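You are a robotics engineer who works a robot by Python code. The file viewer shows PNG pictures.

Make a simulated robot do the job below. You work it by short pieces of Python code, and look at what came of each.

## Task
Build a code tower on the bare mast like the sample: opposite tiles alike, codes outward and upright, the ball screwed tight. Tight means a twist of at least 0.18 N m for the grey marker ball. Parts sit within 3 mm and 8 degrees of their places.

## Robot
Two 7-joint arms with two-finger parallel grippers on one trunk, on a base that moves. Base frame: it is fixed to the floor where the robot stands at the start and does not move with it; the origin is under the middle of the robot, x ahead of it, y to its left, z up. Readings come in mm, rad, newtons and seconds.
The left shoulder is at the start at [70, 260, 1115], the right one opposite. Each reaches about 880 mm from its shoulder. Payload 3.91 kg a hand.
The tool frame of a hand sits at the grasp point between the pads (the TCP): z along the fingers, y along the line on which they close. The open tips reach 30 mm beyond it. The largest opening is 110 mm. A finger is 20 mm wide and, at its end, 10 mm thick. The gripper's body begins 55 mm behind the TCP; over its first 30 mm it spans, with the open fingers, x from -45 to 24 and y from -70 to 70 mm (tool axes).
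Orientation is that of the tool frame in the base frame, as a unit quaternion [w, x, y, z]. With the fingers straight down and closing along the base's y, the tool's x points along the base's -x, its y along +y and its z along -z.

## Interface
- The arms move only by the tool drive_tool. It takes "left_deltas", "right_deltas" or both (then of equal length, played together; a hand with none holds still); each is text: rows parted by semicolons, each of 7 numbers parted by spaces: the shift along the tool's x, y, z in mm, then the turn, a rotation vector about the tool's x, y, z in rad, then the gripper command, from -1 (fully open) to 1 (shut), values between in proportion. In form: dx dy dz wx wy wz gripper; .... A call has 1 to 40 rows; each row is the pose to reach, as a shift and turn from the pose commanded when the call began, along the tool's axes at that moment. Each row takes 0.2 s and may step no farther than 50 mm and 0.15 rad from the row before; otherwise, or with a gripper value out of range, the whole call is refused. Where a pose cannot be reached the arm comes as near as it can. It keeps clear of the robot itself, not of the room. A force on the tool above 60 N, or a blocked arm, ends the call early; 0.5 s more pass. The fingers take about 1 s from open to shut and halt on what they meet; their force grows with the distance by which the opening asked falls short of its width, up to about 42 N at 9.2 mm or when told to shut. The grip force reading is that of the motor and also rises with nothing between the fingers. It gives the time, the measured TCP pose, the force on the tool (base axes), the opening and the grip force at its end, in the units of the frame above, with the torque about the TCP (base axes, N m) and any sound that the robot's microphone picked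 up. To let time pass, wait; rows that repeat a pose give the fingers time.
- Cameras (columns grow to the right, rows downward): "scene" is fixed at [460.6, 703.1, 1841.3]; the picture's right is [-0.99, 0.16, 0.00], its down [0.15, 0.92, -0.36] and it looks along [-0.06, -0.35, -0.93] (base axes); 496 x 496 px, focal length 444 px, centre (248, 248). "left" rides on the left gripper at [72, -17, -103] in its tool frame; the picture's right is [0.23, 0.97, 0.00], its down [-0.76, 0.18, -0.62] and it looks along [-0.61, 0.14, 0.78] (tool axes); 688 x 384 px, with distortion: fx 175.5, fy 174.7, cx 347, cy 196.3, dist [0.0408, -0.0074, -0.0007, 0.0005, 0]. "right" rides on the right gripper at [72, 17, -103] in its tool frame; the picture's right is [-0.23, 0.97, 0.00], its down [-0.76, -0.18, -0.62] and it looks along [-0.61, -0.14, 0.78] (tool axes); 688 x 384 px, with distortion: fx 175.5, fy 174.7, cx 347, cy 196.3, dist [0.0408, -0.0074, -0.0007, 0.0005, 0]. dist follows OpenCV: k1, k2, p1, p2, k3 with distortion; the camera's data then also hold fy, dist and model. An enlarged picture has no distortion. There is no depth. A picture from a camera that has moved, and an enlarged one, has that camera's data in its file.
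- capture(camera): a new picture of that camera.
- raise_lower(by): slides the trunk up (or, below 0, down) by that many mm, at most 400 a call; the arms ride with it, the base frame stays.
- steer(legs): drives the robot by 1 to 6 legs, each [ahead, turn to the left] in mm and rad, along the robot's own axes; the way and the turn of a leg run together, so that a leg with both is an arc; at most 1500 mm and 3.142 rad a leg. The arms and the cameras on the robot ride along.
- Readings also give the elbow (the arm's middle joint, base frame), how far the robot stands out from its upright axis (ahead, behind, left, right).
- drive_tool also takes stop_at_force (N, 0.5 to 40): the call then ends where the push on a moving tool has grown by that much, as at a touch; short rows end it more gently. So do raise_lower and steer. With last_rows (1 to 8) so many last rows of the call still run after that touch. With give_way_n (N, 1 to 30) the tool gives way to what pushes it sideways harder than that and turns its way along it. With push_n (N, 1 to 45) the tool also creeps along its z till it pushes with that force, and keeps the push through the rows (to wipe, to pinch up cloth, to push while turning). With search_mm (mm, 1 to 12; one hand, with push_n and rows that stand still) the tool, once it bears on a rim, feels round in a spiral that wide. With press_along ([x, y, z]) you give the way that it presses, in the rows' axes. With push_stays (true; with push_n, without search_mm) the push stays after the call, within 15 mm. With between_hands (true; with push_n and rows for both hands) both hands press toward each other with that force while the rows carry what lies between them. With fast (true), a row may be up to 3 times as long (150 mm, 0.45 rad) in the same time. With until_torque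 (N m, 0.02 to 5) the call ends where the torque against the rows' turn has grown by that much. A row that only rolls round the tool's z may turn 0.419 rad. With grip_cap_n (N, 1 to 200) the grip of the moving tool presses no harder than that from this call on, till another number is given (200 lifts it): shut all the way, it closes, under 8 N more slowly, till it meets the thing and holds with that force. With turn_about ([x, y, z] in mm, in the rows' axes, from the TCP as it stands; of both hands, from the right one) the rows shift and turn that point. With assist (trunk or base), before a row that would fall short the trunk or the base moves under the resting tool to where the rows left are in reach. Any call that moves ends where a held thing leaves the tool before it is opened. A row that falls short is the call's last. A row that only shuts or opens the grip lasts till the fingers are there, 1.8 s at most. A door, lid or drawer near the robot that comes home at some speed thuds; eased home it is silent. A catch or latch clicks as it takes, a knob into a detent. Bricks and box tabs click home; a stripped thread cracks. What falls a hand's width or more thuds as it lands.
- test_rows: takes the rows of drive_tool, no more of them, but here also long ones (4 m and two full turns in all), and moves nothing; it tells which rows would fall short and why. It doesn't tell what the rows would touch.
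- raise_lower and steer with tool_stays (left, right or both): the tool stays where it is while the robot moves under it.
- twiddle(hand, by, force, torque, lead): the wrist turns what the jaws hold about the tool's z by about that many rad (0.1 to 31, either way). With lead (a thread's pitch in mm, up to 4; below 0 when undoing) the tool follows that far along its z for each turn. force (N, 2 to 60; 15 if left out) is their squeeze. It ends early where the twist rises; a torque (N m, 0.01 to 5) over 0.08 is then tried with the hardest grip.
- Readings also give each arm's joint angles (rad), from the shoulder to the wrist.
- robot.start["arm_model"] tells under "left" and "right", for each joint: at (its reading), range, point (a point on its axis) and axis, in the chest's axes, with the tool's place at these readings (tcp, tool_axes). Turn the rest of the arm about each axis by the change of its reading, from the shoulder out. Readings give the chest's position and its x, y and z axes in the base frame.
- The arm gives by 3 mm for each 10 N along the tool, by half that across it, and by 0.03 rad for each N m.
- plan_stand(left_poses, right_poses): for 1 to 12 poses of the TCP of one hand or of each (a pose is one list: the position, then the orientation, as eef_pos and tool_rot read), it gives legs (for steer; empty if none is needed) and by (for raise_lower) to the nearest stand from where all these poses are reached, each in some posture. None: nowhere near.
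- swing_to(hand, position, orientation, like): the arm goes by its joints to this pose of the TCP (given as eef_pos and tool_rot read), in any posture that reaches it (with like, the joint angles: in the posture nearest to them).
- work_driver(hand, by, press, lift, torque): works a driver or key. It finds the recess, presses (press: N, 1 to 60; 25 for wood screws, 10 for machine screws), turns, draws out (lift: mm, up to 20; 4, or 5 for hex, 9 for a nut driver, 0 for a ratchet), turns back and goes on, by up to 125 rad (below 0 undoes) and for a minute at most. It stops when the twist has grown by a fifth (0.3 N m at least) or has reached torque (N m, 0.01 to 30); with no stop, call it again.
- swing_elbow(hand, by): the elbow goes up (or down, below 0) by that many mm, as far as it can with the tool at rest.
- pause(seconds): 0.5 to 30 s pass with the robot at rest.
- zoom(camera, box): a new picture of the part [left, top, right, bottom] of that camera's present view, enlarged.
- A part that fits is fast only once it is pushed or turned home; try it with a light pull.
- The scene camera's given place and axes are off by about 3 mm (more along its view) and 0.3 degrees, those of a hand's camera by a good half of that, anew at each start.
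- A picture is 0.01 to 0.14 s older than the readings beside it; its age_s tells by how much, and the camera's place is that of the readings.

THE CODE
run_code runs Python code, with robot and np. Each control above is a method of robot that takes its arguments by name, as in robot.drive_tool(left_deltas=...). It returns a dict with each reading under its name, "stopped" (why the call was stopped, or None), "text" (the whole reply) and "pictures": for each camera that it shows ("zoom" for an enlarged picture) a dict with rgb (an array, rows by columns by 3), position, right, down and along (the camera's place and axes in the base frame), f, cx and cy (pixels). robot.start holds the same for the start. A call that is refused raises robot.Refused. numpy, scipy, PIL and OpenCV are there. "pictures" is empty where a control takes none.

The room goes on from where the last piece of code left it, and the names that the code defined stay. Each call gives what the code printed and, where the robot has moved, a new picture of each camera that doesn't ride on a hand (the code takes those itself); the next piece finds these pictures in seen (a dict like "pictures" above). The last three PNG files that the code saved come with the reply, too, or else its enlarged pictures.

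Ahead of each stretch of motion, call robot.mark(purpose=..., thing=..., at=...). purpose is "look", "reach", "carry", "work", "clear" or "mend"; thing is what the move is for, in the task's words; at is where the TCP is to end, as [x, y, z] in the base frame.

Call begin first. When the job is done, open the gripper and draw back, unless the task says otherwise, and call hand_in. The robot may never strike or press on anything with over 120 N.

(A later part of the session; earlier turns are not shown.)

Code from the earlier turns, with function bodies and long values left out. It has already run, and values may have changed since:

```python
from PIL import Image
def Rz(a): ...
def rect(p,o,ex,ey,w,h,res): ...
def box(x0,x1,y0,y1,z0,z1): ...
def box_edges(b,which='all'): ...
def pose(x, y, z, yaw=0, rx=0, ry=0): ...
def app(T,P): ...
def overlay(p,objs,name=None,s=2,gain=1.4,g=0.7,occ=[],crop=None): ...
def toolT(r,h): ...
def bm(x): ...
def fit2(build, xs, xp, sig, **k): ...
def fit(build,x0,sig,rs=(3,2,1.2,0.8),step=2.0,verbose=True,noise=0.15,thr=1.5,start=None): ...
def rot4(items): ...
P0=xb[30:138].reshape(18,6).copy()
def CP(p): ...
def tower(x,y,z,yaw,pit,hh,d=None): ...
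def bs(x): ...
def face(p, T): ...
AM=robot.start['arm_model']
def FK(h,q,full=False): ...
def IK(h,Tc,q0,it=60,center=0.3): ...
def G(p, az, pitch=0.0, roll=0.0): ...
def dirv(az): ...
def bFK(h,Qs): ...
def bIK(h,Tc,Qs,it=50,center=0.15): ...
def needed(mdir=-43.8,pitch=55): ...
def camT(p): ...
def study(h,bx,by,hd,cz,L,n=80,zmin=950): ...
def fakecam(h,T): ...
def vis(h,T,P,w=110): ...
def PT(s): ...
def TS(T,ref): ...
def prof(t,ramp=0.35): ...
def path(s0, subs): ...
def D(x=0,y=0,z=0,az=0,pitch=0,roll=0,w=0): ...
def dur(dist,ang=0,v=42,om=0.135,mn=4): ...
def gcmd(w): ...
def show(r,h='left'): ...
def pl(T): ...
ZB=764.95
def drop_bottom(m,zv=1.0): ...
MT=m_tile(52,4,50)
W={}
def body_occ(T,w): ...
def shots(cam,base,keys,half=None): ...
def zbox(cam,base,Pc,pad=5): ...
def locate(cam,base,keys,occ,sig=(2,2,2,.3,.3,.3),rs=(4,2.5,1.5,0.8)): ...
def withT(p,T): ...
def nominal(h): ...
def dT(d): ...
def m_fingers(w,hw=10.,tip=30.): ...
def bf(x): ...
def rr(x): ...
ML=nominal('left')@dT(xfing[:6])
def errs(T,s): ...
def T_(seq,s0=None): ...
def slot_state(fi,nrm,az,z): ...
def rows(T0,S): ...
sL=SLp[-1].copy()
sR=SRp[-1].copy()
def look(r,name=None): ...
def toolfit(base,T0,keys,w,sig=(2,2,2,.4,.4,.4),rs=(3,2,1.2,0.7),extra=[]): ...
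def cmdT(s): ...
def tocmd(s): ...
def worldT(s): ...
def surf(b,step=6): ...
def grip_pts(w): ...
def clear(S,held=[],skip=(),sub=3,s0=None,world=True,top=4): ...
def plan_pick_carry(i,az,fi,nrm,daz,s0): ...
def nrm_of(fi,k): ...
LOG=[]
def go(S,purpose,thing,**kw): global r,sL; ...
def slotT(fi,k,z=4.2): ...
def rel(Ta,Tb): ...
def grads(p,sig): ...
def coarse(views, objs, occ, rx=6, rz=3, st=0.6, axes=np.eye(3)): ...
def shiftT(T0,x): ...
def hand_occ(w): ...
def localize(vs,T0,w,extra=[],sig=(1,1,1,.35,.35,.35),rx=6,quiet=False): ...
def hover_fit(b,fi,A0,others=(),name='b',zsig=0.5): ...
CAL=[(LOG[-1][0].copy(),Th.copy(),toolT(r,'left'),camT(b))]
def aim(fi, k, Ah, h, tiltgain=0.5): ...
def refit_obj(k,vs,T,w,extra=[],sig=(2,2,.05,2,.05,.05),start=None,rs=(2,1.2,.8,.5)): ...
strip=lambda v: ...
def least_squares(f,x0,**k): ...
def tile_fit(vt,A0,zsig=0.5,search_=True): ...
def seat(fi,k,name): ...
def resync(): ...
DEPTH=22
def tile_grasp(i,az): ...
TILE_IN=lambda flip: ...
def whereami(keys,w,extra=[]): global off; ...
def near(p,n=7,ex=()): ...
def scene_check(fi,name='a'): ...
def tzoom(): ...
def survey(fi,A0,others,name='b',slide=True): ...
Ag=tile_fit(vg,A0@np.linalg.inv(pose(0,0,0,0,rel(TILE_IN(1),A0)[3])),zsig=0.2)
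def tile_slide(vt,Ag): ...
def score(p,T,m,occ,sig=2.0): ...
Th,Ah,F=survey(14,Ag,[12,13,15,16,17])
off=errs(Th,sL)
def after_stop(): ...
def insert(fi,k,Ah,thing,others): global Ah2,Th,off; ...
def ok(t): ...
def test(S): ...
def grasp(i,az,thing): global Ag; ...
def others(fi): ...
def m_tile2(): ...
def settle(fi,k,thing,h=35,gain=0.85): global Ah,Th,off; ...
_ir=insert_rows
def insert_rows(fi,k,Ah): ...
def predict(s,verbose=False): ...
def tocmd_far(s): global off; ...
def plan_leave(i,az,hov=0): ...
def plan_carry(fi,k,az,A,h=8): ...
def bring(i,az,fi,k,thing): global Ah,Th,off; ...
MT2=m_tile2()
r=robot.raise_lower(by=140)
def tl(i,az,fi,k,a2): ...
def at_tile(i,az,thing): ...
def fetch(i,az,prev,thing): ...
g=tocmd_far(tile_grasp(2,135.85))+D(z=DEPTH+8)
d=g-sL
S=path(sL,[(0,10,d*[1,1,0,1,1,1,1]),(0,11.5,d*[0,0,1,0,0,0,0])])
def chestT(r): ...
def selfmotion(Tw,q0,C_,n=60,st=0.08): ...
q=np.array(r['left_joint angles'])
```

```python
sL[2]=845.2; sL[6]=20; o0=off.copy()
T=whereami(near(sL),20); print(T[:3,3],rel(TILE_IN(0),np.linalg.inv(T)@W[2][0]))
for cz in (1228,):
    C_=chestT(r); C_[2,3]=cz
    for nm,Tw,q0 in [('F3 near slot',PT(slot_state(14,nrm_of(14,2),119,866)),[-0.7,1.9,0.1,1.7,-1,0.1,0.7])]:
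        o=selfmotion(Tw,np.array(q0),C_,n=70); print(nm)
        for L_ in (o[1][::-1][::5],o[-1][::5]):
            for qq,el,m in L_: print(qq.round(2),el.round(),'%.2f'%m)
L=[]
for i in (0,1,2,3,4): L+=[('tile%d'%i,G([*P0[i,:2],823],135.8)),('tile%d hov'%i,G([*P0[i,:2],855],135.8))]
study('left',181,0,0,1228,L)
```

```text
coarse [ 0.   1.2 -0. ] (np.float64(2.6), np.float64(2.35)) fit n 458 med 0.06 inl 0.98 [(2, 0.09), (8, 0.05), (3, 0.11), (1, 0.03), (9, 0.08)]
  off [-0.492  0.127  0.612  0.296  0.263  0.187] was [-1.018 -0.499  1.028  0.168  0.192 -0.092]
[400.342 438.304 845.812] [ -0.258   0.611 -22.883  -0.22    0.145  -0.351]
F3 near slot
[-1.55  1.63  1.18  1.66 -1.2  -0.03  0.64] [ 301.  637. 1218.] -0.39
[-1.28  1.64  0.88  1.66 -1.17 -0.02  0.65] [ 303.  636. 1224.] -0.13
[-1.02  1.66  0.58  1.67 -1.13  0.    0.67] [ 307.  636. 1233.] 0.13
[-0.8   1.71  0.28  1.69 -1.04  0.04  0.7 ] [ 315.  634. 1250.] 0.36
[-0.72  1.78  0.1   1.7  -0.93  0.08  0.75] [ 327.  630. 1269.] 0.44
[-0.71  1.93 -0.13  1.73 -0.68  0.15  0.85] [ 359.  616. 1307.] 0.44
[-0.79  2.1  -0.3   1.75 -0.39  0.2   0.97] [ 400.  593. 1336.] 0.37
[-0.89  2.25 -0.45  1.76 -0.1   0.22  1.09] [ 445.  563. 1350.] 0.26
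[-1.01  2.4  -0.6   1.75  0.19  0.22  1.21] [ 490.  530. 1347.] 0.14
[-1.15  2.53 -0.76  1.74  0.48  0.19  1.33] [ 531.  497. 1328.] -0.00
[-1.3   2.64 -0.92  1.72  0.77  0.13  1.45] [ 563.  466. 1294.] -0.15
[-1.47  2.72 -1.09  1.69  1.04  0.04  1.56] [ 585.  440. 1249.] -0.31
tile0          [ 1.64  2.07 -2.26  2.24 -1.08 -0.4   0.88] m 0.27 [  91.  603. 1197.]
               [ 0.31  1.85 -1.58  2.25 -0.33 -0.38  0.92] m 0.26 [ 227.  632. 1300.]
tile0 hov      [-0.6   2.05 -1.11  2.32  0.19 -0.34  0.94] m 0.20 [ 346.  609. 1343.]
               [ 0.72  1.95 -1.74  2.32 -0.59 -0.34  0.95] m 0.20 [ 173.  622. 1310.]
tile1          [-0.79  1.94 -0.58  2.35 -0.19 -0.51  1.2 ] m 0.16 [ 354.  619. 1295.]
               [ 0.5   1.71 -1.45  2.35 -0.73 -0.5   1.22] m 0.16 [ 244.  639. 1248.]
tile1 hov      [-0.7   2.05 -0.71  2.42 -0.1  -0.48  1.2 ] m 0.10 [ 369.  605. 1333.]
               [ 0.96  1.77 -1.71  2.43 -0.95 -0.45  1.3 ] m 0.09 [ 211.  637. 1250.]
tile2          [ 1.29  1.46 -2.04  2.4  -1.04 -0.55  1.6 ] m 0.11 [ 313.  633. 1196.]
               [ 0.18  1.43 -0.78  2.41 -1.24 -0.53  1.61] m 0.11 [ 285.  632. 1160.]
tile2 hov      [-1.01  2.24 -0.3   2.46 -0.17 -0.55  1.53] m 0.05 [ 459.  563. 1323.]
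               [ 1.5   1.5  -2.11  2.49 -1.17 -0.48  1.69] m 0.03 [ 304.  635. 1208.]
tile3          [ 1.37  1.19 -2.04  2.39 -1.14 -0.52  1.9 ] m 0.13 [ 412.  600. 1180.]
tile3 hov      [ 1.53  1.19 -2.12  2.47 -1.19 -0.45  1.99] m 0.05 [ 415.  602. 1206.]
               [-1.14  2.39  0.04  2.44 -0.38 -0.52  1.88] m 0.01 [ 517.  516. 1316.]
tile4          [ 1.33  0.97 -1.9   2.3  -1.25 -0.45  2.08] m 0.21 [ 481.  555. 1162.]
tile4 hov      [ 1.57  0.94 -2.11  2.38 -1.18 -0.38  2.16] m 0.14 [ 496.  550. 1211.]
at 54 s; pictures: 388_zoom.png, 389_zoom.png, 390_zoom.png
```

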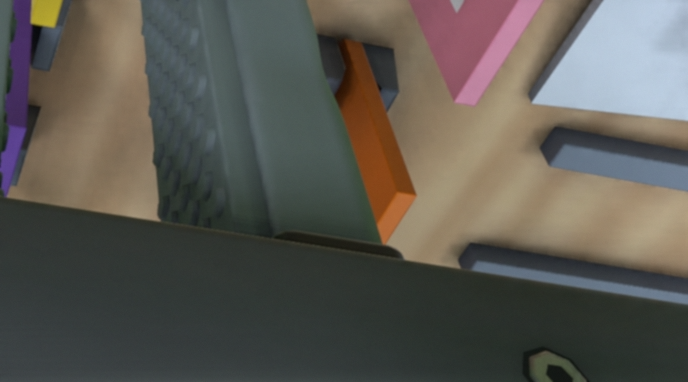

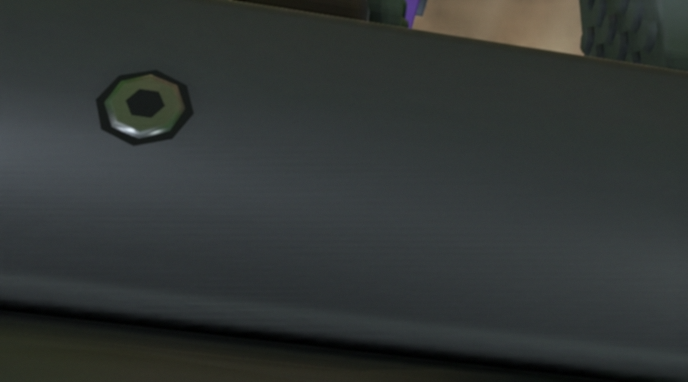

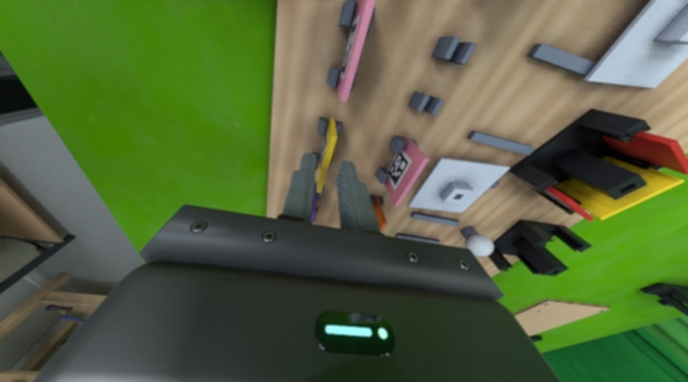

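```python
robot.mark(purpose='reach',thing='second yellow tile',at=[400.3,438.3,823.0])
r=robot.raise_lower(by=-23); show(r); sL[2]-=23; sR[2]-=23
c=sL.copy(); c[6]=0; go(c,'reach','second yellow tile'); print([l for l in r['text'].split('\n') if 'reach' in l])
def gripped(i,fl):
    global Ag
    assert not r['stopped'] and 2<r['left_grip_width']<4.5
    T=whereami(near(sL,7,ex=(i,)),3,extra=[(TILE_IN(fl),MT['boxes'])]); e=rel(TILE_IN(fl),np.linalg.inv(T)@W[i][0]); print('tile in hand',e)
    vt=tzoom(); Ag=tile_fit(vt,TILE_IN(fl)@pose(0,0,np.clip(e[2],-3,3)),zsig=0.3); W.pop(i); overlay(withT(vt,ML),[(Ag,MT2)],'c',s=1,occ=[(np.eye(4),hand_occ(3))])
gripped(2,0)
def plan_carry(fi,k,az,A,h=8,t_up=1.8,d_up=5,t_go=3.9):
    nrm=nrm_of(fi,k); daz=(nrm-225.85); daz=min([daz+360*j for j in (-2,-1,0,1)],key=lambda d:abs(az+d-50))
    Tw=slotT(fi,k)@pose(0,0.6,31.8+h)@np.linalg.inv(A); h_=tocmd_far(np.r_[Tw[:3,3],az+daz,0,0,0]); d=h_-sL; d[6]=0
    n=dur(np.hypot(d[0],d[1]),d[3]); up_=ZB+55+18+(80-DEPTH)-(sL[2]+off[2]); plan_carry.o=predict(h_)
    return path(sL,[(0,4,D(z=14)),(t_up,d_up,D(z=up_-14)),(t_go,n,d*[1,1,0,1,1,1,0]),(t_go+n-1.8,4.5,D(z=d[2]-up_))])
for kw in (dict(t_up=2,d_up=5.5,t_go=3.2),dict(t_up=2.2,d_up=5.5,t_go=3.4),dict(t_up=2,d_up=5,t_go=3.4)):
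    B=plan_carry(14,2,135.85,Ag,**kw); print(kw,(B[:8,:3]-sL[:3]).round().tolist(),clear(B,held=[(Ag,MT2['boxes'])],skip=('board','table'),top=4),robot.test_rows(left_deltas=rows(PT(sL),B))['text'],rows.mx)
```

```text
t 54.8 stop None pos [399.1, 435.3, 823.8] F [-0.6, -0.4, -0.5] M [0.0, 0.0, -0.02] w 19.7 gf 0.0
   q [-1.148, 2.016, 0.003, 2.395, -0.457, -0.581, 1.552] elbow [408.5, 600.9, 1268.8] chest [181.2, 1.5, 1231.8] []
t 55.4 stop None pos [399.0, 435.1, 823.7] F [-1.6, -0.7, 0.2] M [-0.03, 0.01, -0.02] w 2.7 gf 42.6
   q [-1.148, 2.016, 0.003, 2.395, -0.457, -0.581, 1.55] elbow [408.5, 600.9, 1268.8] chest [181.3, 1.4, 1231.8] []
[]
  coarse [-1.2  0.   1. ] (np.float64(2.86), np.float64(2.42)) fit n 550 med 0.07 inl 0.91 [(8, 0.08), (1, 0.04), (9, 0.19), (16, 0.08)]
  off [-1.289  0.419  0.888  0.066  0.052  0.184] was [-0.492  0.127  0.612  0.296  0.263  0.187]
tile in hand [-0.663  0.233 -0.163 -0.238 -0.166 -0.348]
  tile [-0.9   -0.348  0.156 -0.125  0.777 -0.009] n 203 med 0.08 inl 1.00
{'t_up': 2, 'd_up': 5.5, 't_go': 3.2} [[0.0, 0.0, 1.0], [0.0, 0.0, 7.0], [0.0, 0.0, 15.0], [1.0, 2.0, 28.0], [10.0, 16.0, 49.0], [28.0, 47.0, 66.0], [50.0, 82.0, 73.0], [72.0, 118.0, 73.0]] [(('load', 'rack2'), (-0.2, 0.0)), (('load', 'in14_3'), (3.7, 14.0)), (('load', 'in14_1'), (5.1, 13.0)), (('load', 14), (8.3, 14.0))] every row is in reach [42.468, 0.053]
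{'t_up': 2.2, 'd_up': 5.5, 't_go': 3.4} [[0.0, 0.0, 1.0], [0.0, 0.0, 7.0], [0.0, 0.0, 14.0], [0.0, 1.0, 25.0], [7.0, 12.0, 45.0], [24.0, 40.0, 63.0], [46.0, 75.0, 72.0], [68.0, 111.0, 73.0]] [(('load', 'rack2'), (-0.2, 0.0)), (('load', 'in14_3'), (3.7, 14.0)), (('load', 'in14_1'), (5.1, 13.0)), (('load', 14), (8.3, 14.0))] every row is in reach [42.651, 0.053]
{'t_up': 2, 'd_up': 5, 't_go': 3.4} [[0.0, 0.0, 1.0], [0.0, 0.0, 7.0], [0.0, 0.0, 16.0], [0.0, 1.0, 32.0], [7.0, 12.0, 55.0], [24.0, 40.0, 70.0], [46.0, 75.0, 73.0], [68.0, 111.0, 73.0]] [(('load', 'rack2'), (-0.2, 0.0)), (('load', 'in14_3'), (3.7, 14.0)), (('load', 'in14_1'), (5.1, 13.0)), (('load', 14), (8.3, 14.0))] every row is in reach [42.0, 0.053]
at 55 s; pictures: scene, c.png
```

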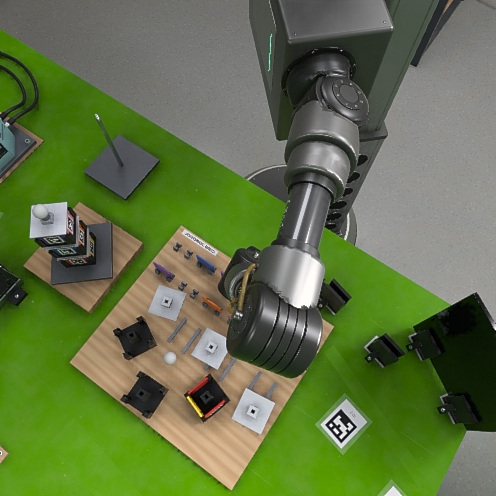

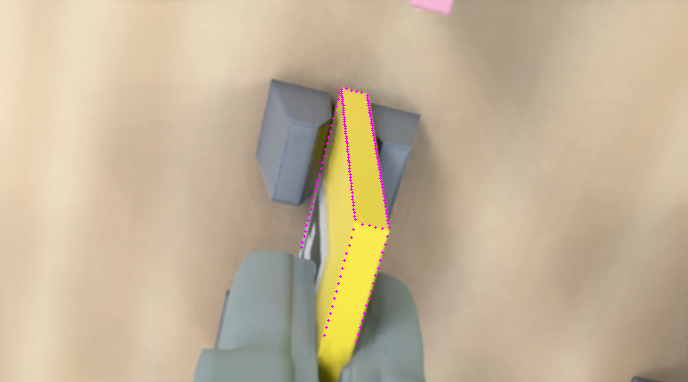

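```python
def reached():
    t=[l for l in r['text'].split('\n') if 'out of reach' in l]
    if t or r['stopped']: raise RuntimeError(str(t)+str(r['stopped']))
def bring(i,az,fi,k,thing,**kw):
    global Ah,Th,off
    kw=kw or dict(t_up=2.2,d_up=5.5,t_go=3.4)
    B=plan_carry(fi,k,az,Ag,**kw); off=plan_carry.o; cl=clear(B[2:],held=[(Ag,MT2['boxes'])],skip=('board','table','rack%d'%i),top=4); print(len(B),B[-1],cl); assert cl[0][1][0]>1.5; test(B)
    go(B,'carry',thing); reached()
    Th,Ah,F=survey(fi,Ag,others(fi)); W[fi][0]=F; resync(); off=errs(Th,sL); e=rel(slotT(fi,k),Th@Ah); print('over slot',e); return e
e=bring(2,135.85,14,2,'second yellow tile')
```

```text
15 [518.548 631.425 865.601 119.591  -0.026   0.093   0.   ] [(('load', 'in14_3'), (3.7, 10.0)), (('load', 'in14_1'), (4.5, 12.0)), (('load', 14), (7.9, 12.0)), (('load', 8), (19.0, 3.7))]
t 58.6 stop None pos [518.3, 628.9, 867.3] F [0.8, 1.3, -0.5] M [0.0, -0.03, 0.02] w 2.7 gf 41.7
   q [-0.77, 2.03, -0.216, 1.744, -0.513, 0.18, 0.941] elbow [383.6, 602.6, 1330.8] chest [182.0, 0.3, 1233.1] []
  slide [ 0.179  0.044  0.211 -0.052 -0.101 -0.017] n 205 med 0.06 inl 1.00
  coarse [1.2 0.  1. ] (np.float64(2.61), np.float64(2.23)) fit n 870 med 0.12 inl 0.91 [(17, 0.05), (16, 0.13), (13, 0.14), (8, 0.22), (6, 0.24)]
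  frame [ 0.032  0.061  0.275 -0.104  0.059  0.017] n 705 med 0.11 inl 0.96
  off [-0.264  1.449  1.358 -0.14   0.2    0.34 ] was [-1.487  1.069  0.623  0.069 -0.068  0.084]
over slot [-0.891 -0.026 40.466  0.514  0.747  0.339]
at 59 s; pictures: scene, b.png
```

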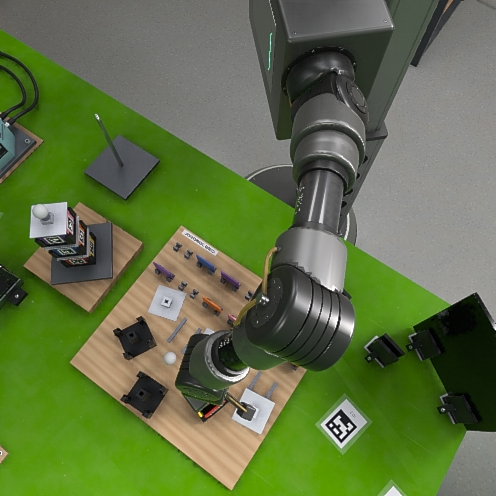

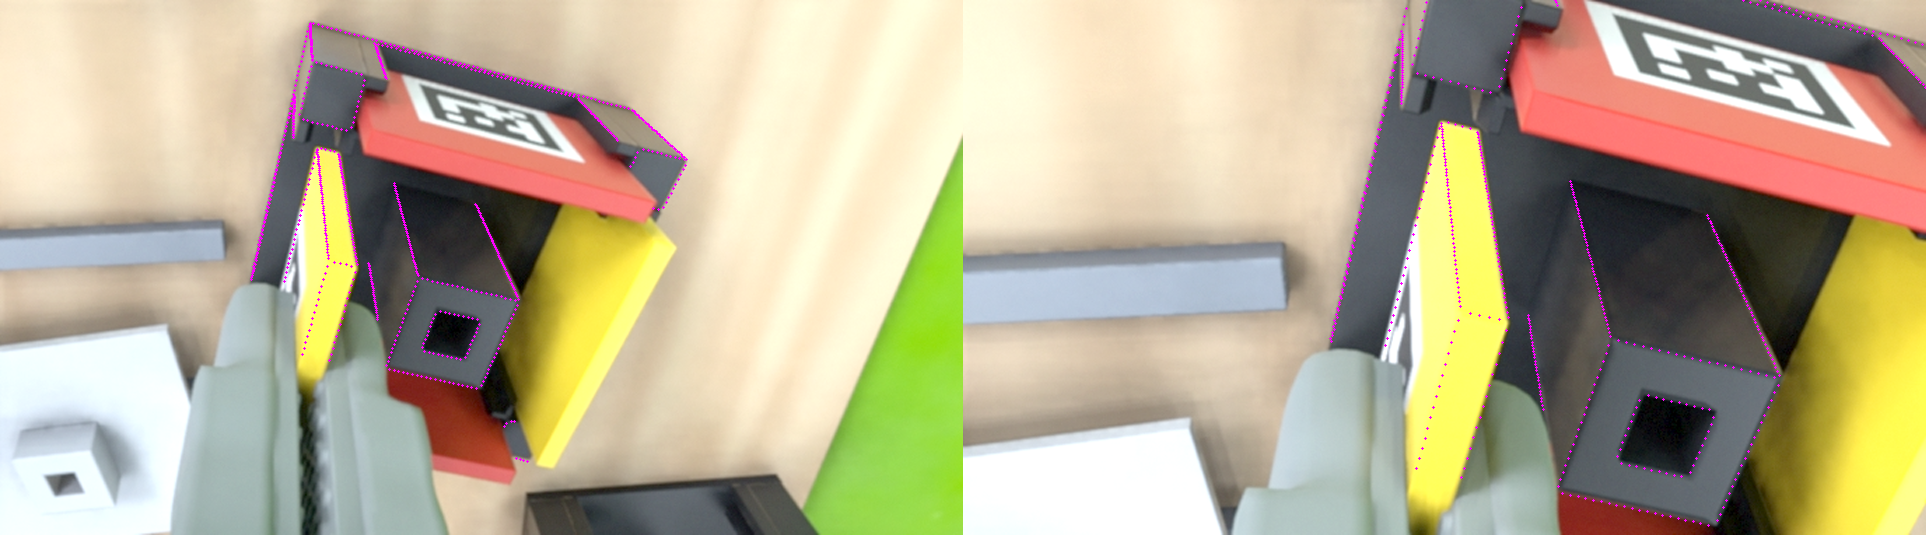

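```python
e=insert(14,2,Ah,'second yellow tile',others(14))
```

```text
t 61.6 stop stopped in row 12 (left hand): the force on the tool changed by as much as was asked; the commanded pose now lies on the row's line, as far along as the tool got pos [516.1, 628.3, 828.1] F [0.7, -0.3, 0.2] M [-0.02, -0.03, 0.0] w 2.7 gf 41.8
   q [-0.967, 2.007, -0.096, 1.689, -0.459, 0.133, 0.935] elbow [396.7, 605.4, 1298.6] chest [182.0, 0.3, 1233.1] []
  coarse [-0.6 -1.2 -1. ] (np.float64(2.96), np.float64(2.14)) fit n 497 med 0.10 inl 0.89 [(17, 0.07), (16, 0.11), (13, 0.15), (8, 0.35), (6, 0.08)]
  frame [-1.222  0.746  0.092  0.09   0.015  0.02 ] n 616 med 0.13 inl 0.95
  off [-1.377  0.585  0.693 -0.236  0.086  0.291] was [-0.264  1.449  1.358 -0.14   0.2    0.34 ]
tile in slot [-1.188  0.368  0.547  0.225  0.585 -0.086]
at 62 s; pictures: scene, b.png
```

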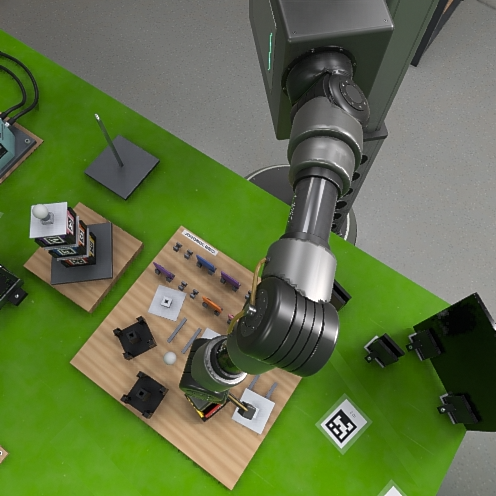

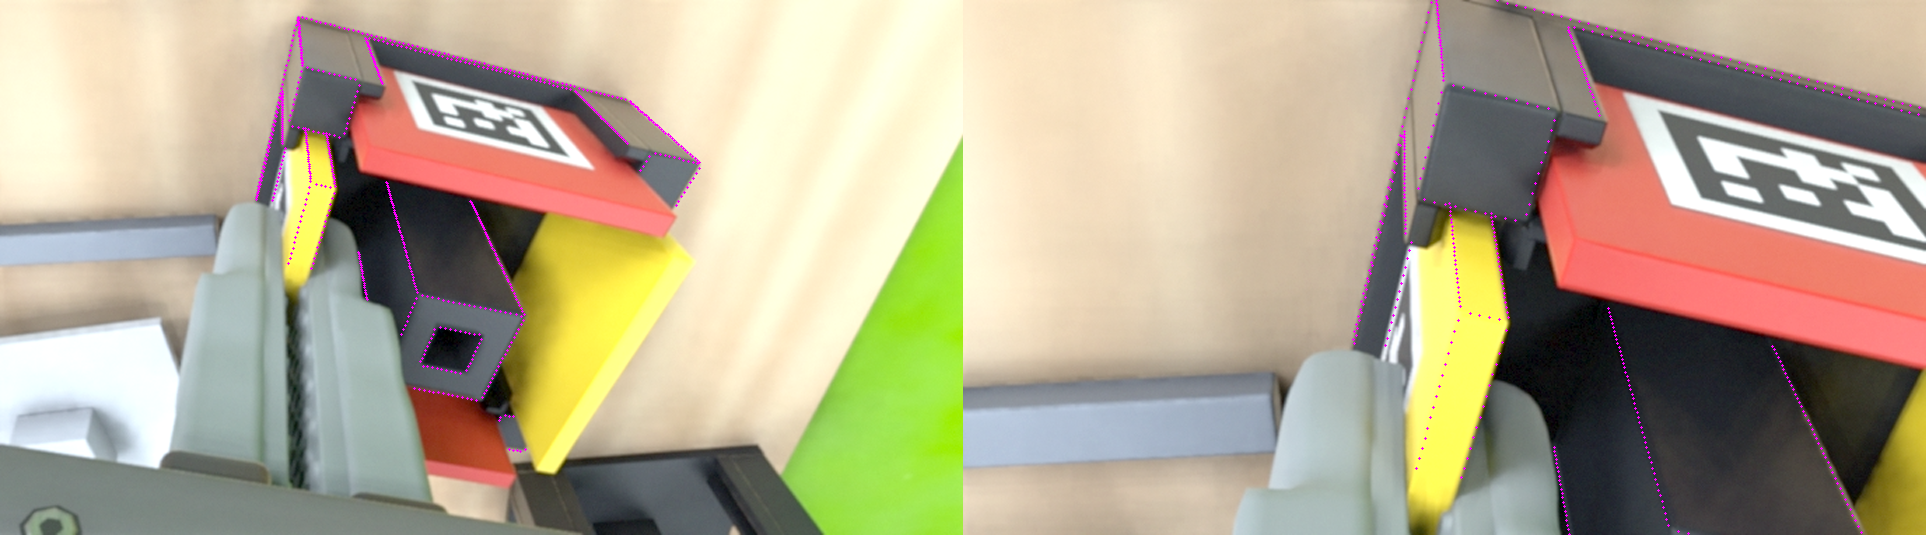

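```python
seat(14,2,'yellow')
C_=chestT(r); qn=np.array(r['left_joint angles'])
def ik1(Tw,q0): 
    q,e,m,_=bIK('left',np.linalg.inv(C_)@Tw,[q0],it=30,center=0); return q[0]
qa=ik1(PT(sL+D(z=55)),qn); print(qa)
for i,z in ((0,870),(1,860)):
    Tw=G([*P0[i,:2],z],135.85); o=selfmotion(Tw,np.array([-0.6,2.05,-1.0,2.35,0.1,-0.4,1.0]),C_,n=50); print(i)
    for L_ in (o[1][::-1][::4],o[-1][::4]):
        for qq,el,m in L_: print(qq.round(2),el.round(),'%.2f'%m)
qb=ik1(G([*P0[0,:2],870],135.85),np.array([0.72,1.95,-1.74,2.32,-0.59,-0.34,0.95]))
Qs=qa+np.linspace(0,1,11)[:,None]*(qb-qa); p,R,Ps,_=bFK('left',Qs); print(np.c_[app(C_,p),np.degrees(np.arccos(-R[:,2,2])),app(C_,Ps[:,3])].round())
```

```text
[-0.695  2.02  -0.242  1.759 -0.558  0.178  0.913]
0
[-1.54  2.39 -1.09  2.34  1.18 -0.32  0.92] [ 508.  540. 1228.] -0.39
[-1.34  2.31 -1.06  2.34  0.94 -0.33  0.92] [ 483.  558. 1273.] -0.19
[-1.13  2.24 -1.05  2.34  0.71 -0.33  0.93] [ 449.  575. 1310.] 0.02
[-0.91  2.16 -1.07  2.33  0.49 -0.33  0.93] [ 408.  590. 1337.] 0.18
[-0.68  2.1  -1.11  2.33  0.28 -0.33  0.94] [ 366.  602. 1354.] 0.18
[-0.56  2.07 -1.14  2.33  0.19 -0.33  0.94] [ 344.  606. 1359.] 0.18
[-0.32  2.02 -1.23  2.33  0.   -0.33  0.94] [ 303.  613. 1363.] 0.18
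[-0.07  1.99 -1.33  2.33 -0.16 -0.33  0.95] [ 266.  618. 1360.] 0.18
[ 0.19  1.97 -1.45  2.33 -0.31 -0.33  0.95] [ 231.  621. 1352.] 0.18
[ 0.44  1.97 -1.58  2.33 -0.46 -0.33  0.96] [ 200.  621. 1340.] 0.18
[ 0.7   1.98 -1.7   2.34 -0.61 -0.33  0.96] [ 170.  620. 1323.] 0.18
[ 0.95  2.   -1.82  2.34 -0.77 -0.33  0.96] [ 141.  617. 1302.] 0.18
[ 1.2   2.03 -1.93  2.34 -0.93 -0.33  0.97] [ 115.  612. 1274.] 0.18
[ 1.44  2.08 -2.01  2.34 -1.12 -0.32  0.97] [  91.  605. 1240.] 0.18
[ 1.68  2.14 -2.06  2.34 -1.32 -0.32  0.97] [  73.  594. 1199.] 0.15
[ 1.9   2.21 -2.09  2.34 -1.53 -0.31  0.98] [  63.  580. 1152.] -0.06
[ 2.12  2.28 -2.09  2.34 -1.76 -0.31  0.98] [  64.  564. 1102.] -0.29
1
[-1.54  2.59 -0.97  2.43  1.11 -0.44  1.07] [ 559.  482. 1227.] -0.38
[-1.38  2.49 -0.88  2.43  0.86 -0.45  1.09] [ 536.  509. 1268.] -0.23
[-1.22  2.39 -0.81  2.42  0.62 -0.47  1.12] [ 503.  536. 1302.] -0.07
[-1.06  2.28 -0.75  2.42  0.37 -0.48  1.15] [ 462.  562. 1325.] 0.09
[-0.89  2.16 -0.71  2.42  0.13 -0.48  1.18] [ 417.  586. 1337.] 0.10
[-0.71  2.05 -0.71  2.42 -0.1  -0.48  1.21] [ 370.  605. 1338.] 0.10
[-0.71  2.05 -0.71  2.42 -0.1  -0.48  1.21] [ 370.  605. 1338.] 0.10
[-0.49  1.95 -0.75  2.42 -0.31 -0.48  1.23] [ 328.  620. 1329.] 0.10
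[-0.26  1.87 -0.85  2.42 -0.48 -0.47  1.25] [ 293.  629. 1316.] 0.09
[-0.01  1.82 -1.    2.42 -0.62 -0.47  1.27] [ 268.  633. 1302.] 0.09
[ 0.24  1.79 -1.16  2.42 -0.72 -0.46  1.28] [ 249.  636. 1289.] 0.09
[ 0.48  1.77 -1.35  2.43 -0.81 -0.46  1.29] [ 235.  637. 1277.] 0.09
[ 0.73  1.77 -1.54  2.43 -0.88 -0.45  1.3 ] [ 222.  638. 1266.] 0.09
[ 0.98  1.77 -1.72  2.43 -0.96 -0.45  1.3 ] [ 211.  637. 1254.] 0.08
[ 1.23  1.78 -1.91  2.43 -1.03 -0.44  1.31] [ 199.  637. 1240.] 0.08
[ 1.47  1.81 -2.09  2.43 -1.13 -0.43  1.32] [ 187.  635. 1224.] 0.08
[ 1.72  1.85 -2.25  2.44 -1.24 -0.42  1.33] [ 174.  631. 1202.] 0.08
[ 1.97  1.91 -2.37  2.44 -1.39 -0.41  1.34] [ 160.  624. 1171.] 0.07
[ 2.19  2.01 -2.44  2.45 -1.58 -0.38  1.35] [ 148.  611. 1131.] -0.12
code70:12: RuntimeWarning: invalid value encountered in arccos
  Qs=qa+np.linspace(0,1,11)[:,None]*(qb-qa); p,R,Ps,_=bFK('left',Qs); print(np.c_[app(C_,p),np.degrees(np.arccos(-R[:,2,2])),app(C_,Ps[:,3])].round())
[[ 518.  632.  881.    0.  374.  605. 1335.]
 [ 493.  643.  891.    3.  355.  607. 1348.]
 [ 466.  650.  899.    4.  334.  610. 1357.]
 [ 439.  652.  903.    6.  312.  612. 1364.]
 [ 411.  650.  905.    6.  289.  614. 1367.]
 [ 385.  643.  903.    6.  266.  615. 1367.]
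 [ 361.  632.  899.    6.  244.  617. 1364.]
 [ 339.  615.  893.    5.  222.  618. 1357.]
 [ 320.  595.  886.    4.  202.  619. 1348.]
 [ 304.  570.  878.    2.  184.  620. 1336.]
 [ 292.  542.  870.   nan  168.  620. 1322.]]
at 62 s; pictures: none, as the robot has not moved
```

```python
def rd_off(n=12):
    return np.mean([errs(toolT(l[1],'left'),l[0]) for l in LOG[-n:] if not l[1]['stopped'] and 'out of reach' not in l[1]['text']],0)
print(rd_off(),rd_off(40))
def swing(s,like,purpose,thing):
    global r,sL
    ro=rd_off(40); T=shiftT(PT(s),ro); p=pl(T); robot.mark(purpose=purpose,thing=thing,at=p[:3])
    r=robot.swing_to(hand='left',position=p[:3],orientation=p[3:],like=[float(v) for v in like]); sL=np.r_[s[:6],sL[6]]; show(r)
o=sL.copy(); o[6]=11; S=path(o,[(0,5,D(z=893-o[2])),(2.5,2.5,D(w=9))]); print(clear(np.vstack([o,S]),top=3))
go(np.vstack([o,S]),'clear','second yellow tile'); reached()
g=tocmd_far(tile_grasp(0,135.85)); g[2]=888
swing(g,[0.7,1.98,-1.7,2.38,-0.63,-0.3,0.96],'reach','blue tile')
T=whereami(near(sL),20); v,ob,oc=localize.bd(); q=[q for q in v if q['key']==0][0]; overlay(q,ob,'c',s=1.5,occ=oc)
Tq=W[0][0]; Image.fromarray(rect(q,app(Tq,[0,2,25.5]),-Tq[:3,0],-Tq[:3,2],56,52,0.2)).save('b.png')
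scene_check(14);
```

```text
[-1.387 -2.84   0.344 -0.065 -0.069  0.144] [-1.508 -2.941  0.365 -0.075 -0.014  0.143]
[(('hand', 'in14_2'), (2.3, 0.7)), (('hand', 14), (5.6, 0.0)), (('hand', 'in14_3'), (18.3, 0.0))]
t 63.6 stop None pos [516.6, 628.7, 895.1] F [-0.4, -0.9, 0.1] M [0.01, 0.01, 0.0] w 19.6 gf 0.1
   q [-0.623, 2.039, -0.288, 1.794, -0.569, 0.183, 0.932] elbow [366.2, 601.5, 1348.3] chest [182.1, 0.4, 1233.1] []
t 66.6 stop None pos [292.2, 538.1, 888.6] F [0.1, -0.1, -0.9] M [-0.01, 0.01, 0.0] w 19.6 gf 0.0
   q [0.66, 2.016, -1.635, 2.377, -0.637, -0.312, 0.988] elbow [164.3, 614.5, 1337.9] chest [180.3, 1.0, 1232.4] []
  coarse [-0.6  0.   1. ] (np.float64(2.69), np.float64(2.47)) fit n 709 med 0.10 inl 0.92 [(0, 0.11), (1, 0.11), (6, 0.13), (17, 0.09), (16, 0.04)]
  off [-1.923  0.05   0.706  0.142  0.021 -0.023] was [-1.377  0.585  1.358 -0.236  0.086  0.291]
n 756 med|e| 0.07 inl 0.96
  frame [ 0.319 -0.04   0.078] tiles {1: [-0.1, -0.2, 0.8], 3: [0.1, -0.2, 0.7], 0: [-0.1, 0.4, 1.2], 2: [-0.5, 0.4, 1.3]}
at 67 s; pictures: scene, c.png, b.png, a.png
```

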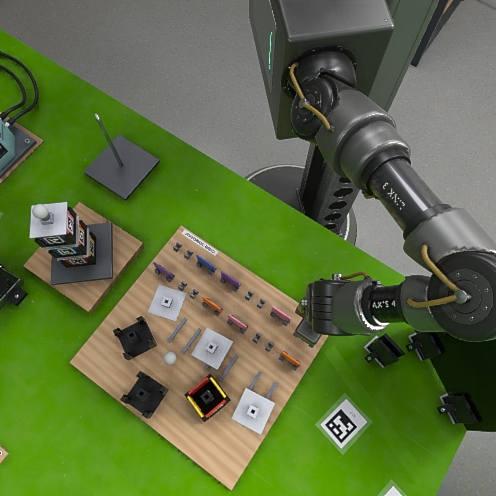

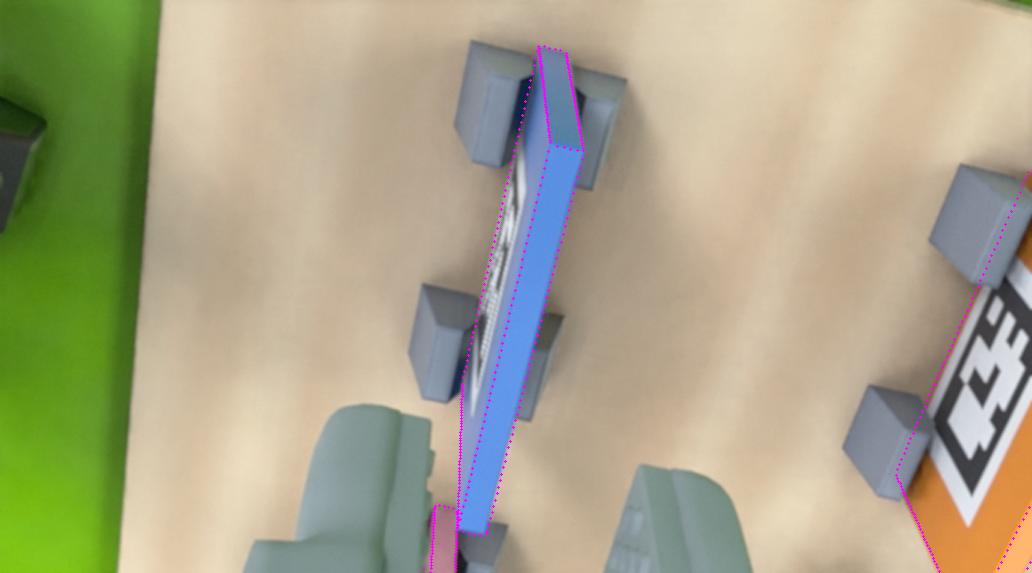

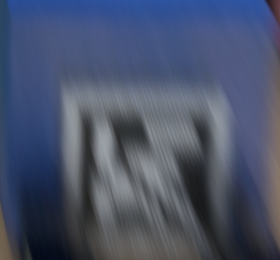

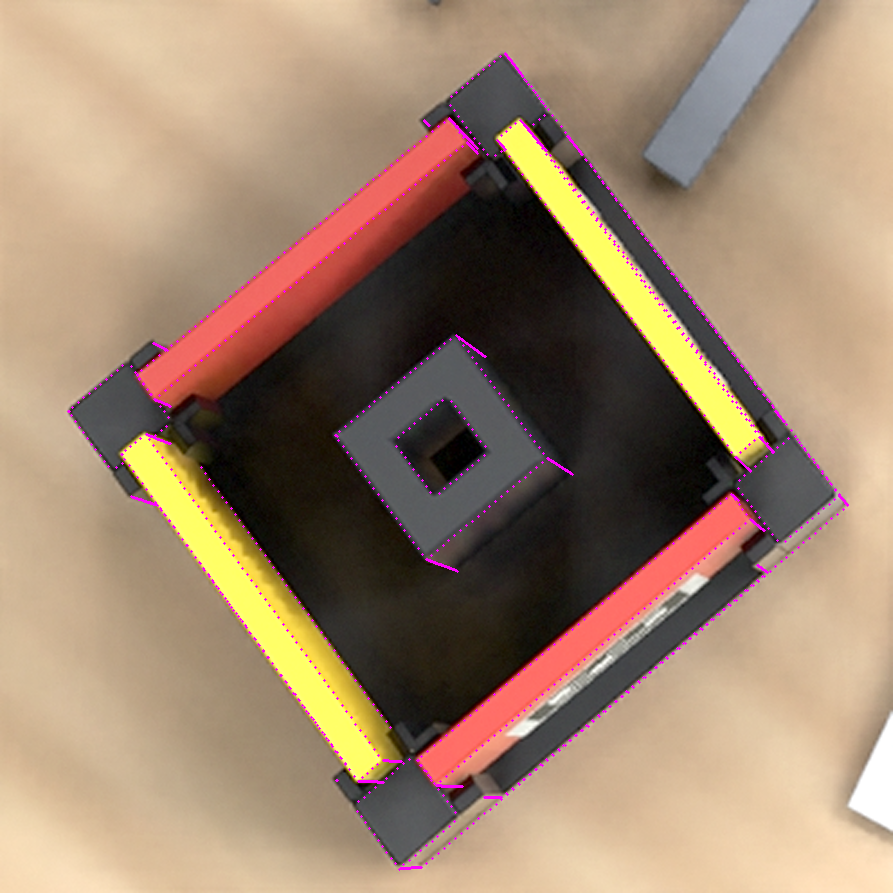

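```python
def grasp(i,az,thing):
    g=tocmd(tile_grasp(i,az)); d=g-sL; d[6]=0; fl=int(abs(az+44.15)<1)
    A=path(sL,[(0,4.5 if abs(d[2])<40 else 6,d*[0,0,1,0,0,0,0]),(0,2.5,d*[1,1,0,1,1,1,0])]); c=A[-1].copy(); c[6]=0; test(np.vstack([A,c]))
    go(np.vstack([A,c]),'reach',thing); reached(); gripped(i,fl)
W[0][0]=refit_obj(0,[q],T,20,sig=(1,.5,.05,.3,.5,.05),rs=(1.2,.8,.5))
grasp(0,135.85,'blue tile'); e=bring(0,135.85,13,2,'blue tile')
```

```text
n 200 med|e| 0.06 inl 0.97
  moved [ 0.32  -0.147  0.001 -0.12  -0.242 -0.004]
t 68.6 stop None pos [292.3, 538.3, 822.2] F [0.1, 0.5, 0.0] M [0.01, 0.02, 0.0] w 3.1 gf 42.1
   q [0.648, 1.843, -1.806, 2.246, -0.459, -0.396, 0.918] elbow [199.0, 634.0, 1288.7] chest [180.2, 1.1, 1232.3] []
  coarse [ 0.  0. -1.] (np.float64(2.8), np.float64(2.62)) fit n 418 med 0.08 inl 0.91 [(6, 0.07), (17, 0.08)]
  off [-1.733  0.546 -0.99   0.239  0.04  -0.235] was [-1.923  0.05   0.706  0.142  0.021 -0.023]
tile in hand [-0.288  0.516  1.697  0.03   0.079  0.082]
  tile [-0.205 -0.217  0.095 -0.169  1.163 -0.023] n 202 med 0.04 inl 1.00
19 [664.805 593.514 864.691 138.742  -0.019   0.052   0.   ] [(('load', 13), (7.8, 16.0)), (('load', 1), (16.1, 2.0)), (('hand', 13), (18.4, 16.0)), (('load', 'rack1'), (23.0, 0.0))]
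t 72.9 stop None pos [663.2, 592.3, 864.6] F [0.0, -0.1, 0.0] M [0.0, 0.02, -0.01] w 2.9 gf 42.1
   q [1.407, 1.119, -1.709, 1.246, -1.279, 0.024, 0.988] elbow [440.1, 587.7, 1198.6] chest [180.5, 1.1, 1232.4] []
  slide [ 0.088  0.075  0.158 -0.111 -0.084 -0.011] n 207 med 0.04 inl 1.00
  coarse [ 0.   1.8 -0. ] (np.float64(3.08), np.float64(2.45)) fit n 1006 med 0.12 inl 0.95 [(12, 0.13), (14, 0.19), (16, 0.19), (15, 0.11), (9, 0.06), (11, 0.2)]
  frame [-0.03   0.101 -0.072  0.119 -0.076 -0.059] n 835 med 0.12 inl 0.92
  off [-1.409  2.475  0.022 -0.015 -0.032  0.195] was [-1.199  0.783  0.442  0.052 -0.02   0.081]
over slot [ 0.135 -0.747 39.65  -0.179  1.056 -0.036]
at 73 s; pictures: scene, c.png, b.png
```

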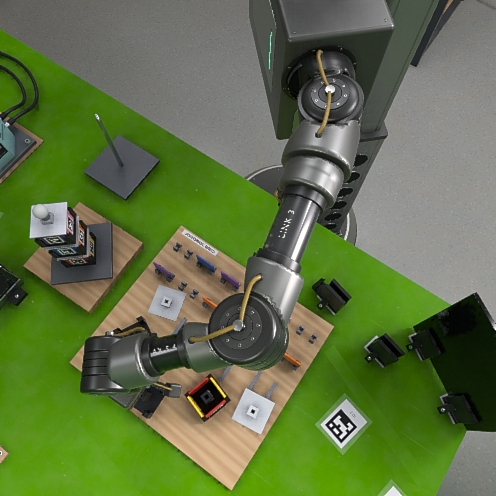

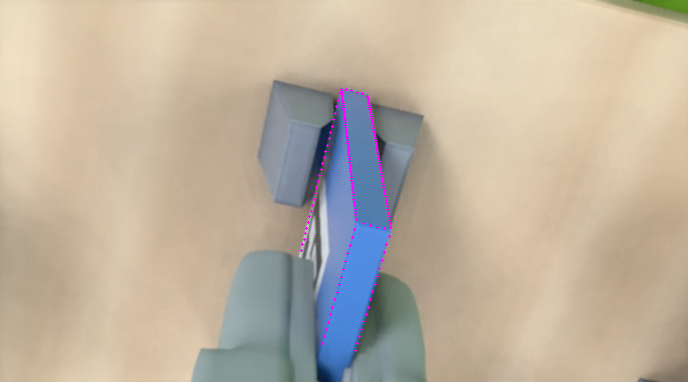

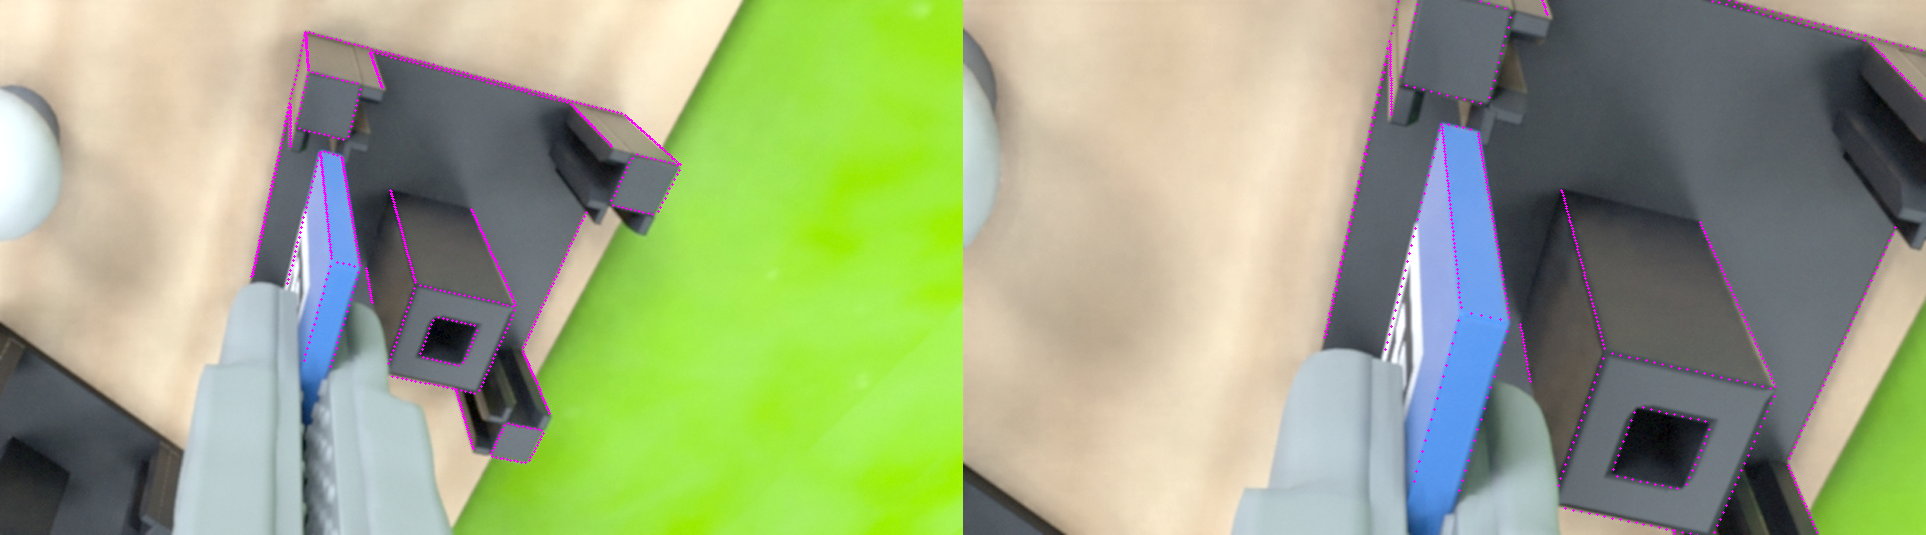

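```python
def m_tile2():
    b=box(-26,26,-2,2,1.8,50); E=box_edges(b); E+=[e for e in E if abs(e[0][1]-e[1][1])>1]*5
    return dict(boxes=[box(-26,26,-2,2,1.8,50)],edges=E)
MT2=m_tile2()
Ah=tile_fit(tzoom(),TILE_IN(0)@pose(0,0,rel(TILE_IN(0),Ah)[2]),zsig=0.3); print(rel(slotT(13,2),Th@Ah))
_ir2=_ir
def insert_rows(fi,k,Ah): return _ir2(fi,k,Ah,hend=0.6)
def place(fi,k,thing,color):
    e=rel(slotT(fi,k),Th@Ah)
    if abs(e[0])>1.8 or abs(e[1])>2.5: e=settle(fi,k,thing)
    assert abs(e[0])<1.8 and abs(e[1])<2.5
    test(insert_rows(fi,k,Ah)); e=insert(fi,k,Ah,thing,others(fi)); assert e[2]<2.6, 'not seated'; seat(fi,k,color)
place(13,2,'blue tile','blue')
fetch(6,135.85,'blue tile','orange tile'); e=bring(6,135.85,13,1,'orange tile')
```

```text
tile [ 0.101 -0.056  0.123 -0.131  0.533 -0.023] n 203 med 0.04 inl 1.00
[ 0.749 -0.552 39.776 -0.03   0.51  -0.027]
t 75.4 stop None pos [664.0, 591.5, 826.3] F [-0.4, -0.4, -0.6] M [0.01, 0.0, 0.03] w 2.9 gf 41.0
   q [1.319, 1.086, -1.712, 1.19, -1.192, 0.026, 0.969] elbow [443.3, 581.3, 1177.3] chest [180.2, 1.0, 1232.4] []
  coarse [-0.6  0.   1. ] (np.float64(2.93), np.float64(2.38)) fit n 649 med 0.13 inl 0.90 [(12, 0.13), (14, 0.29), (16, 0.15), (15, 0.07), (9, 0.15), (11, 0.19)]
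  frame [-0.151 -0.038  0.27   0.24  -0.01  -0.038] n 707 med 0.09 inl 0.93
  off [-1.924  2.323  0.803 -0.195 -0.292  0.172] was [-1.409  2.475  0.022 -0.015 -0.032  0.195]
tile in slot [ 0.313  0.22   1.133 -0.013  0.598 -0.266]
16 [(('hand', 'in13_2'), (2.5, 0.0)), (('hand', 13), (4.4, 0.0)), (('hand', 6), (11.1, 16.0))]
t 76.2 stop None pos [664.1, 591.7, 826.0] F [0.5, 0.0, 0.1] M [0.04, 0.02, -0.01] w 11.0 gf 0.0
   q [1.319, 1.086, -1.714, 1.189, -1.19, 0.026, 0.969] elbow [446.3, 580.0, 1179.9] chest [180.3, 1.0, 1232.4] []
t 79.5 stop None pos [344.6, 594.1, 853.5] F [0.4, -0.2, 0.2] M [0.02, -0.01, 0.01] w 20.1 gf 0.0
   q [1.25, 1.902, -1.887, 2.096, -0.974, -0.197, 0.916] elbow [156.4, 629.9, 1255.3] chest [181.2, -0.3, 1232.2] []
  coarse [ 0.6 -0.6 -1. ] (np.float64(2.9), np.float64(2.41)) fit n 791 med 0.11 inl 0.85 [(6, 0.08), (1, 0.2), (17, 0.09), (14, 0.12)]
  off [-0.749  1.342 -0.218 -0.078  0.071  0.151] was [-1.924  2.323  0.803 -0.195 -0.292  0.172]
n 200 med|e| 0.07 inl 0.96
  moved [-0.158  0.293  0.001 -0.084  0.382  0.001]
t 81.2 stop None pos [344.4, 593.2, 823.0] F [0.3, 0.4, -0.1] M [0.0, -0.01, 0.02] w 2.9 gf 41.5
   q [1.229, 1.847, -1.997, 2.053, -0.843, -0.241, 0.895] elbow [173.1, 630.4, 1243.6] chest [181.3, -0.3, 1232.2] []
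  coarse [-1.2  0.  -0. ] (np.float64(3.06), np.float64(2.89)) fit n 443 med 0.07 inl 0.92 [(1, 0.12), (17, 0.06), (14, 0.09)]
  off [-1.563  0.843 -0.833  0.35   0.16   0.261] was [-0.749  1.342 -0.218 -0.078  0.071  0.151]
tile in hand [-0.602 -0.938  0.614 -0.011  0.363 -0.191]
  tile [-0.515 -0.235  0.099 -0.215  0.789 -0.006] n 197 med 0.04 inl 1.00
21 [660.137 637.353 866.424  49.066  -0.046  -0.015   0.   ] [(('load', 'in13_2'), (3.3, 16.0)), (('load', 13), (9.6, 18.0)), (('hand', 13), (19.3, 18.0)), (('load', 14), (21.1, 9.0))]
t 85.8 stop None pos [659.0, 636.8, 864.3] F [0.3, -0.4, -0.1] M [-0.03, 0.0, -0.02] w 2.8 gf 42.2
   q [1.503, 1.119, -1.883, 1.11, -1.222, 0.14, -0.691] elbow [441.0, 587.8, 1209.9] chest [180.5, -0.2, 1229.9] []
  slide [ 0.184  0.107 -2.002  0.052 -0.386 -0.016] n 202 med 0.04 inl 1.00
  coarse [ 0.6  0.6 -0. ] (np.float64(3.28), np.float64(2.48)) fit n 782 med 0.14 inl 0.89 [(12, 0.15), (14, 0.16), (17, 0.11)]
  frame [-0.036 -0.155 -0.308  0.089 -0.069 -0.053] n 866 med 0.09 inl 0.97
  off [ 0.759  2.931 -0.448 -0.173  0.105  0.329] was [ 0.084  1.786 -0.057  0.044 -0.019  0.115]
over slot [ 0.728  0.893 37.76  -0.056  0.797  0.105]
at 86 s; pictures: scene, c.png, b.png
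```

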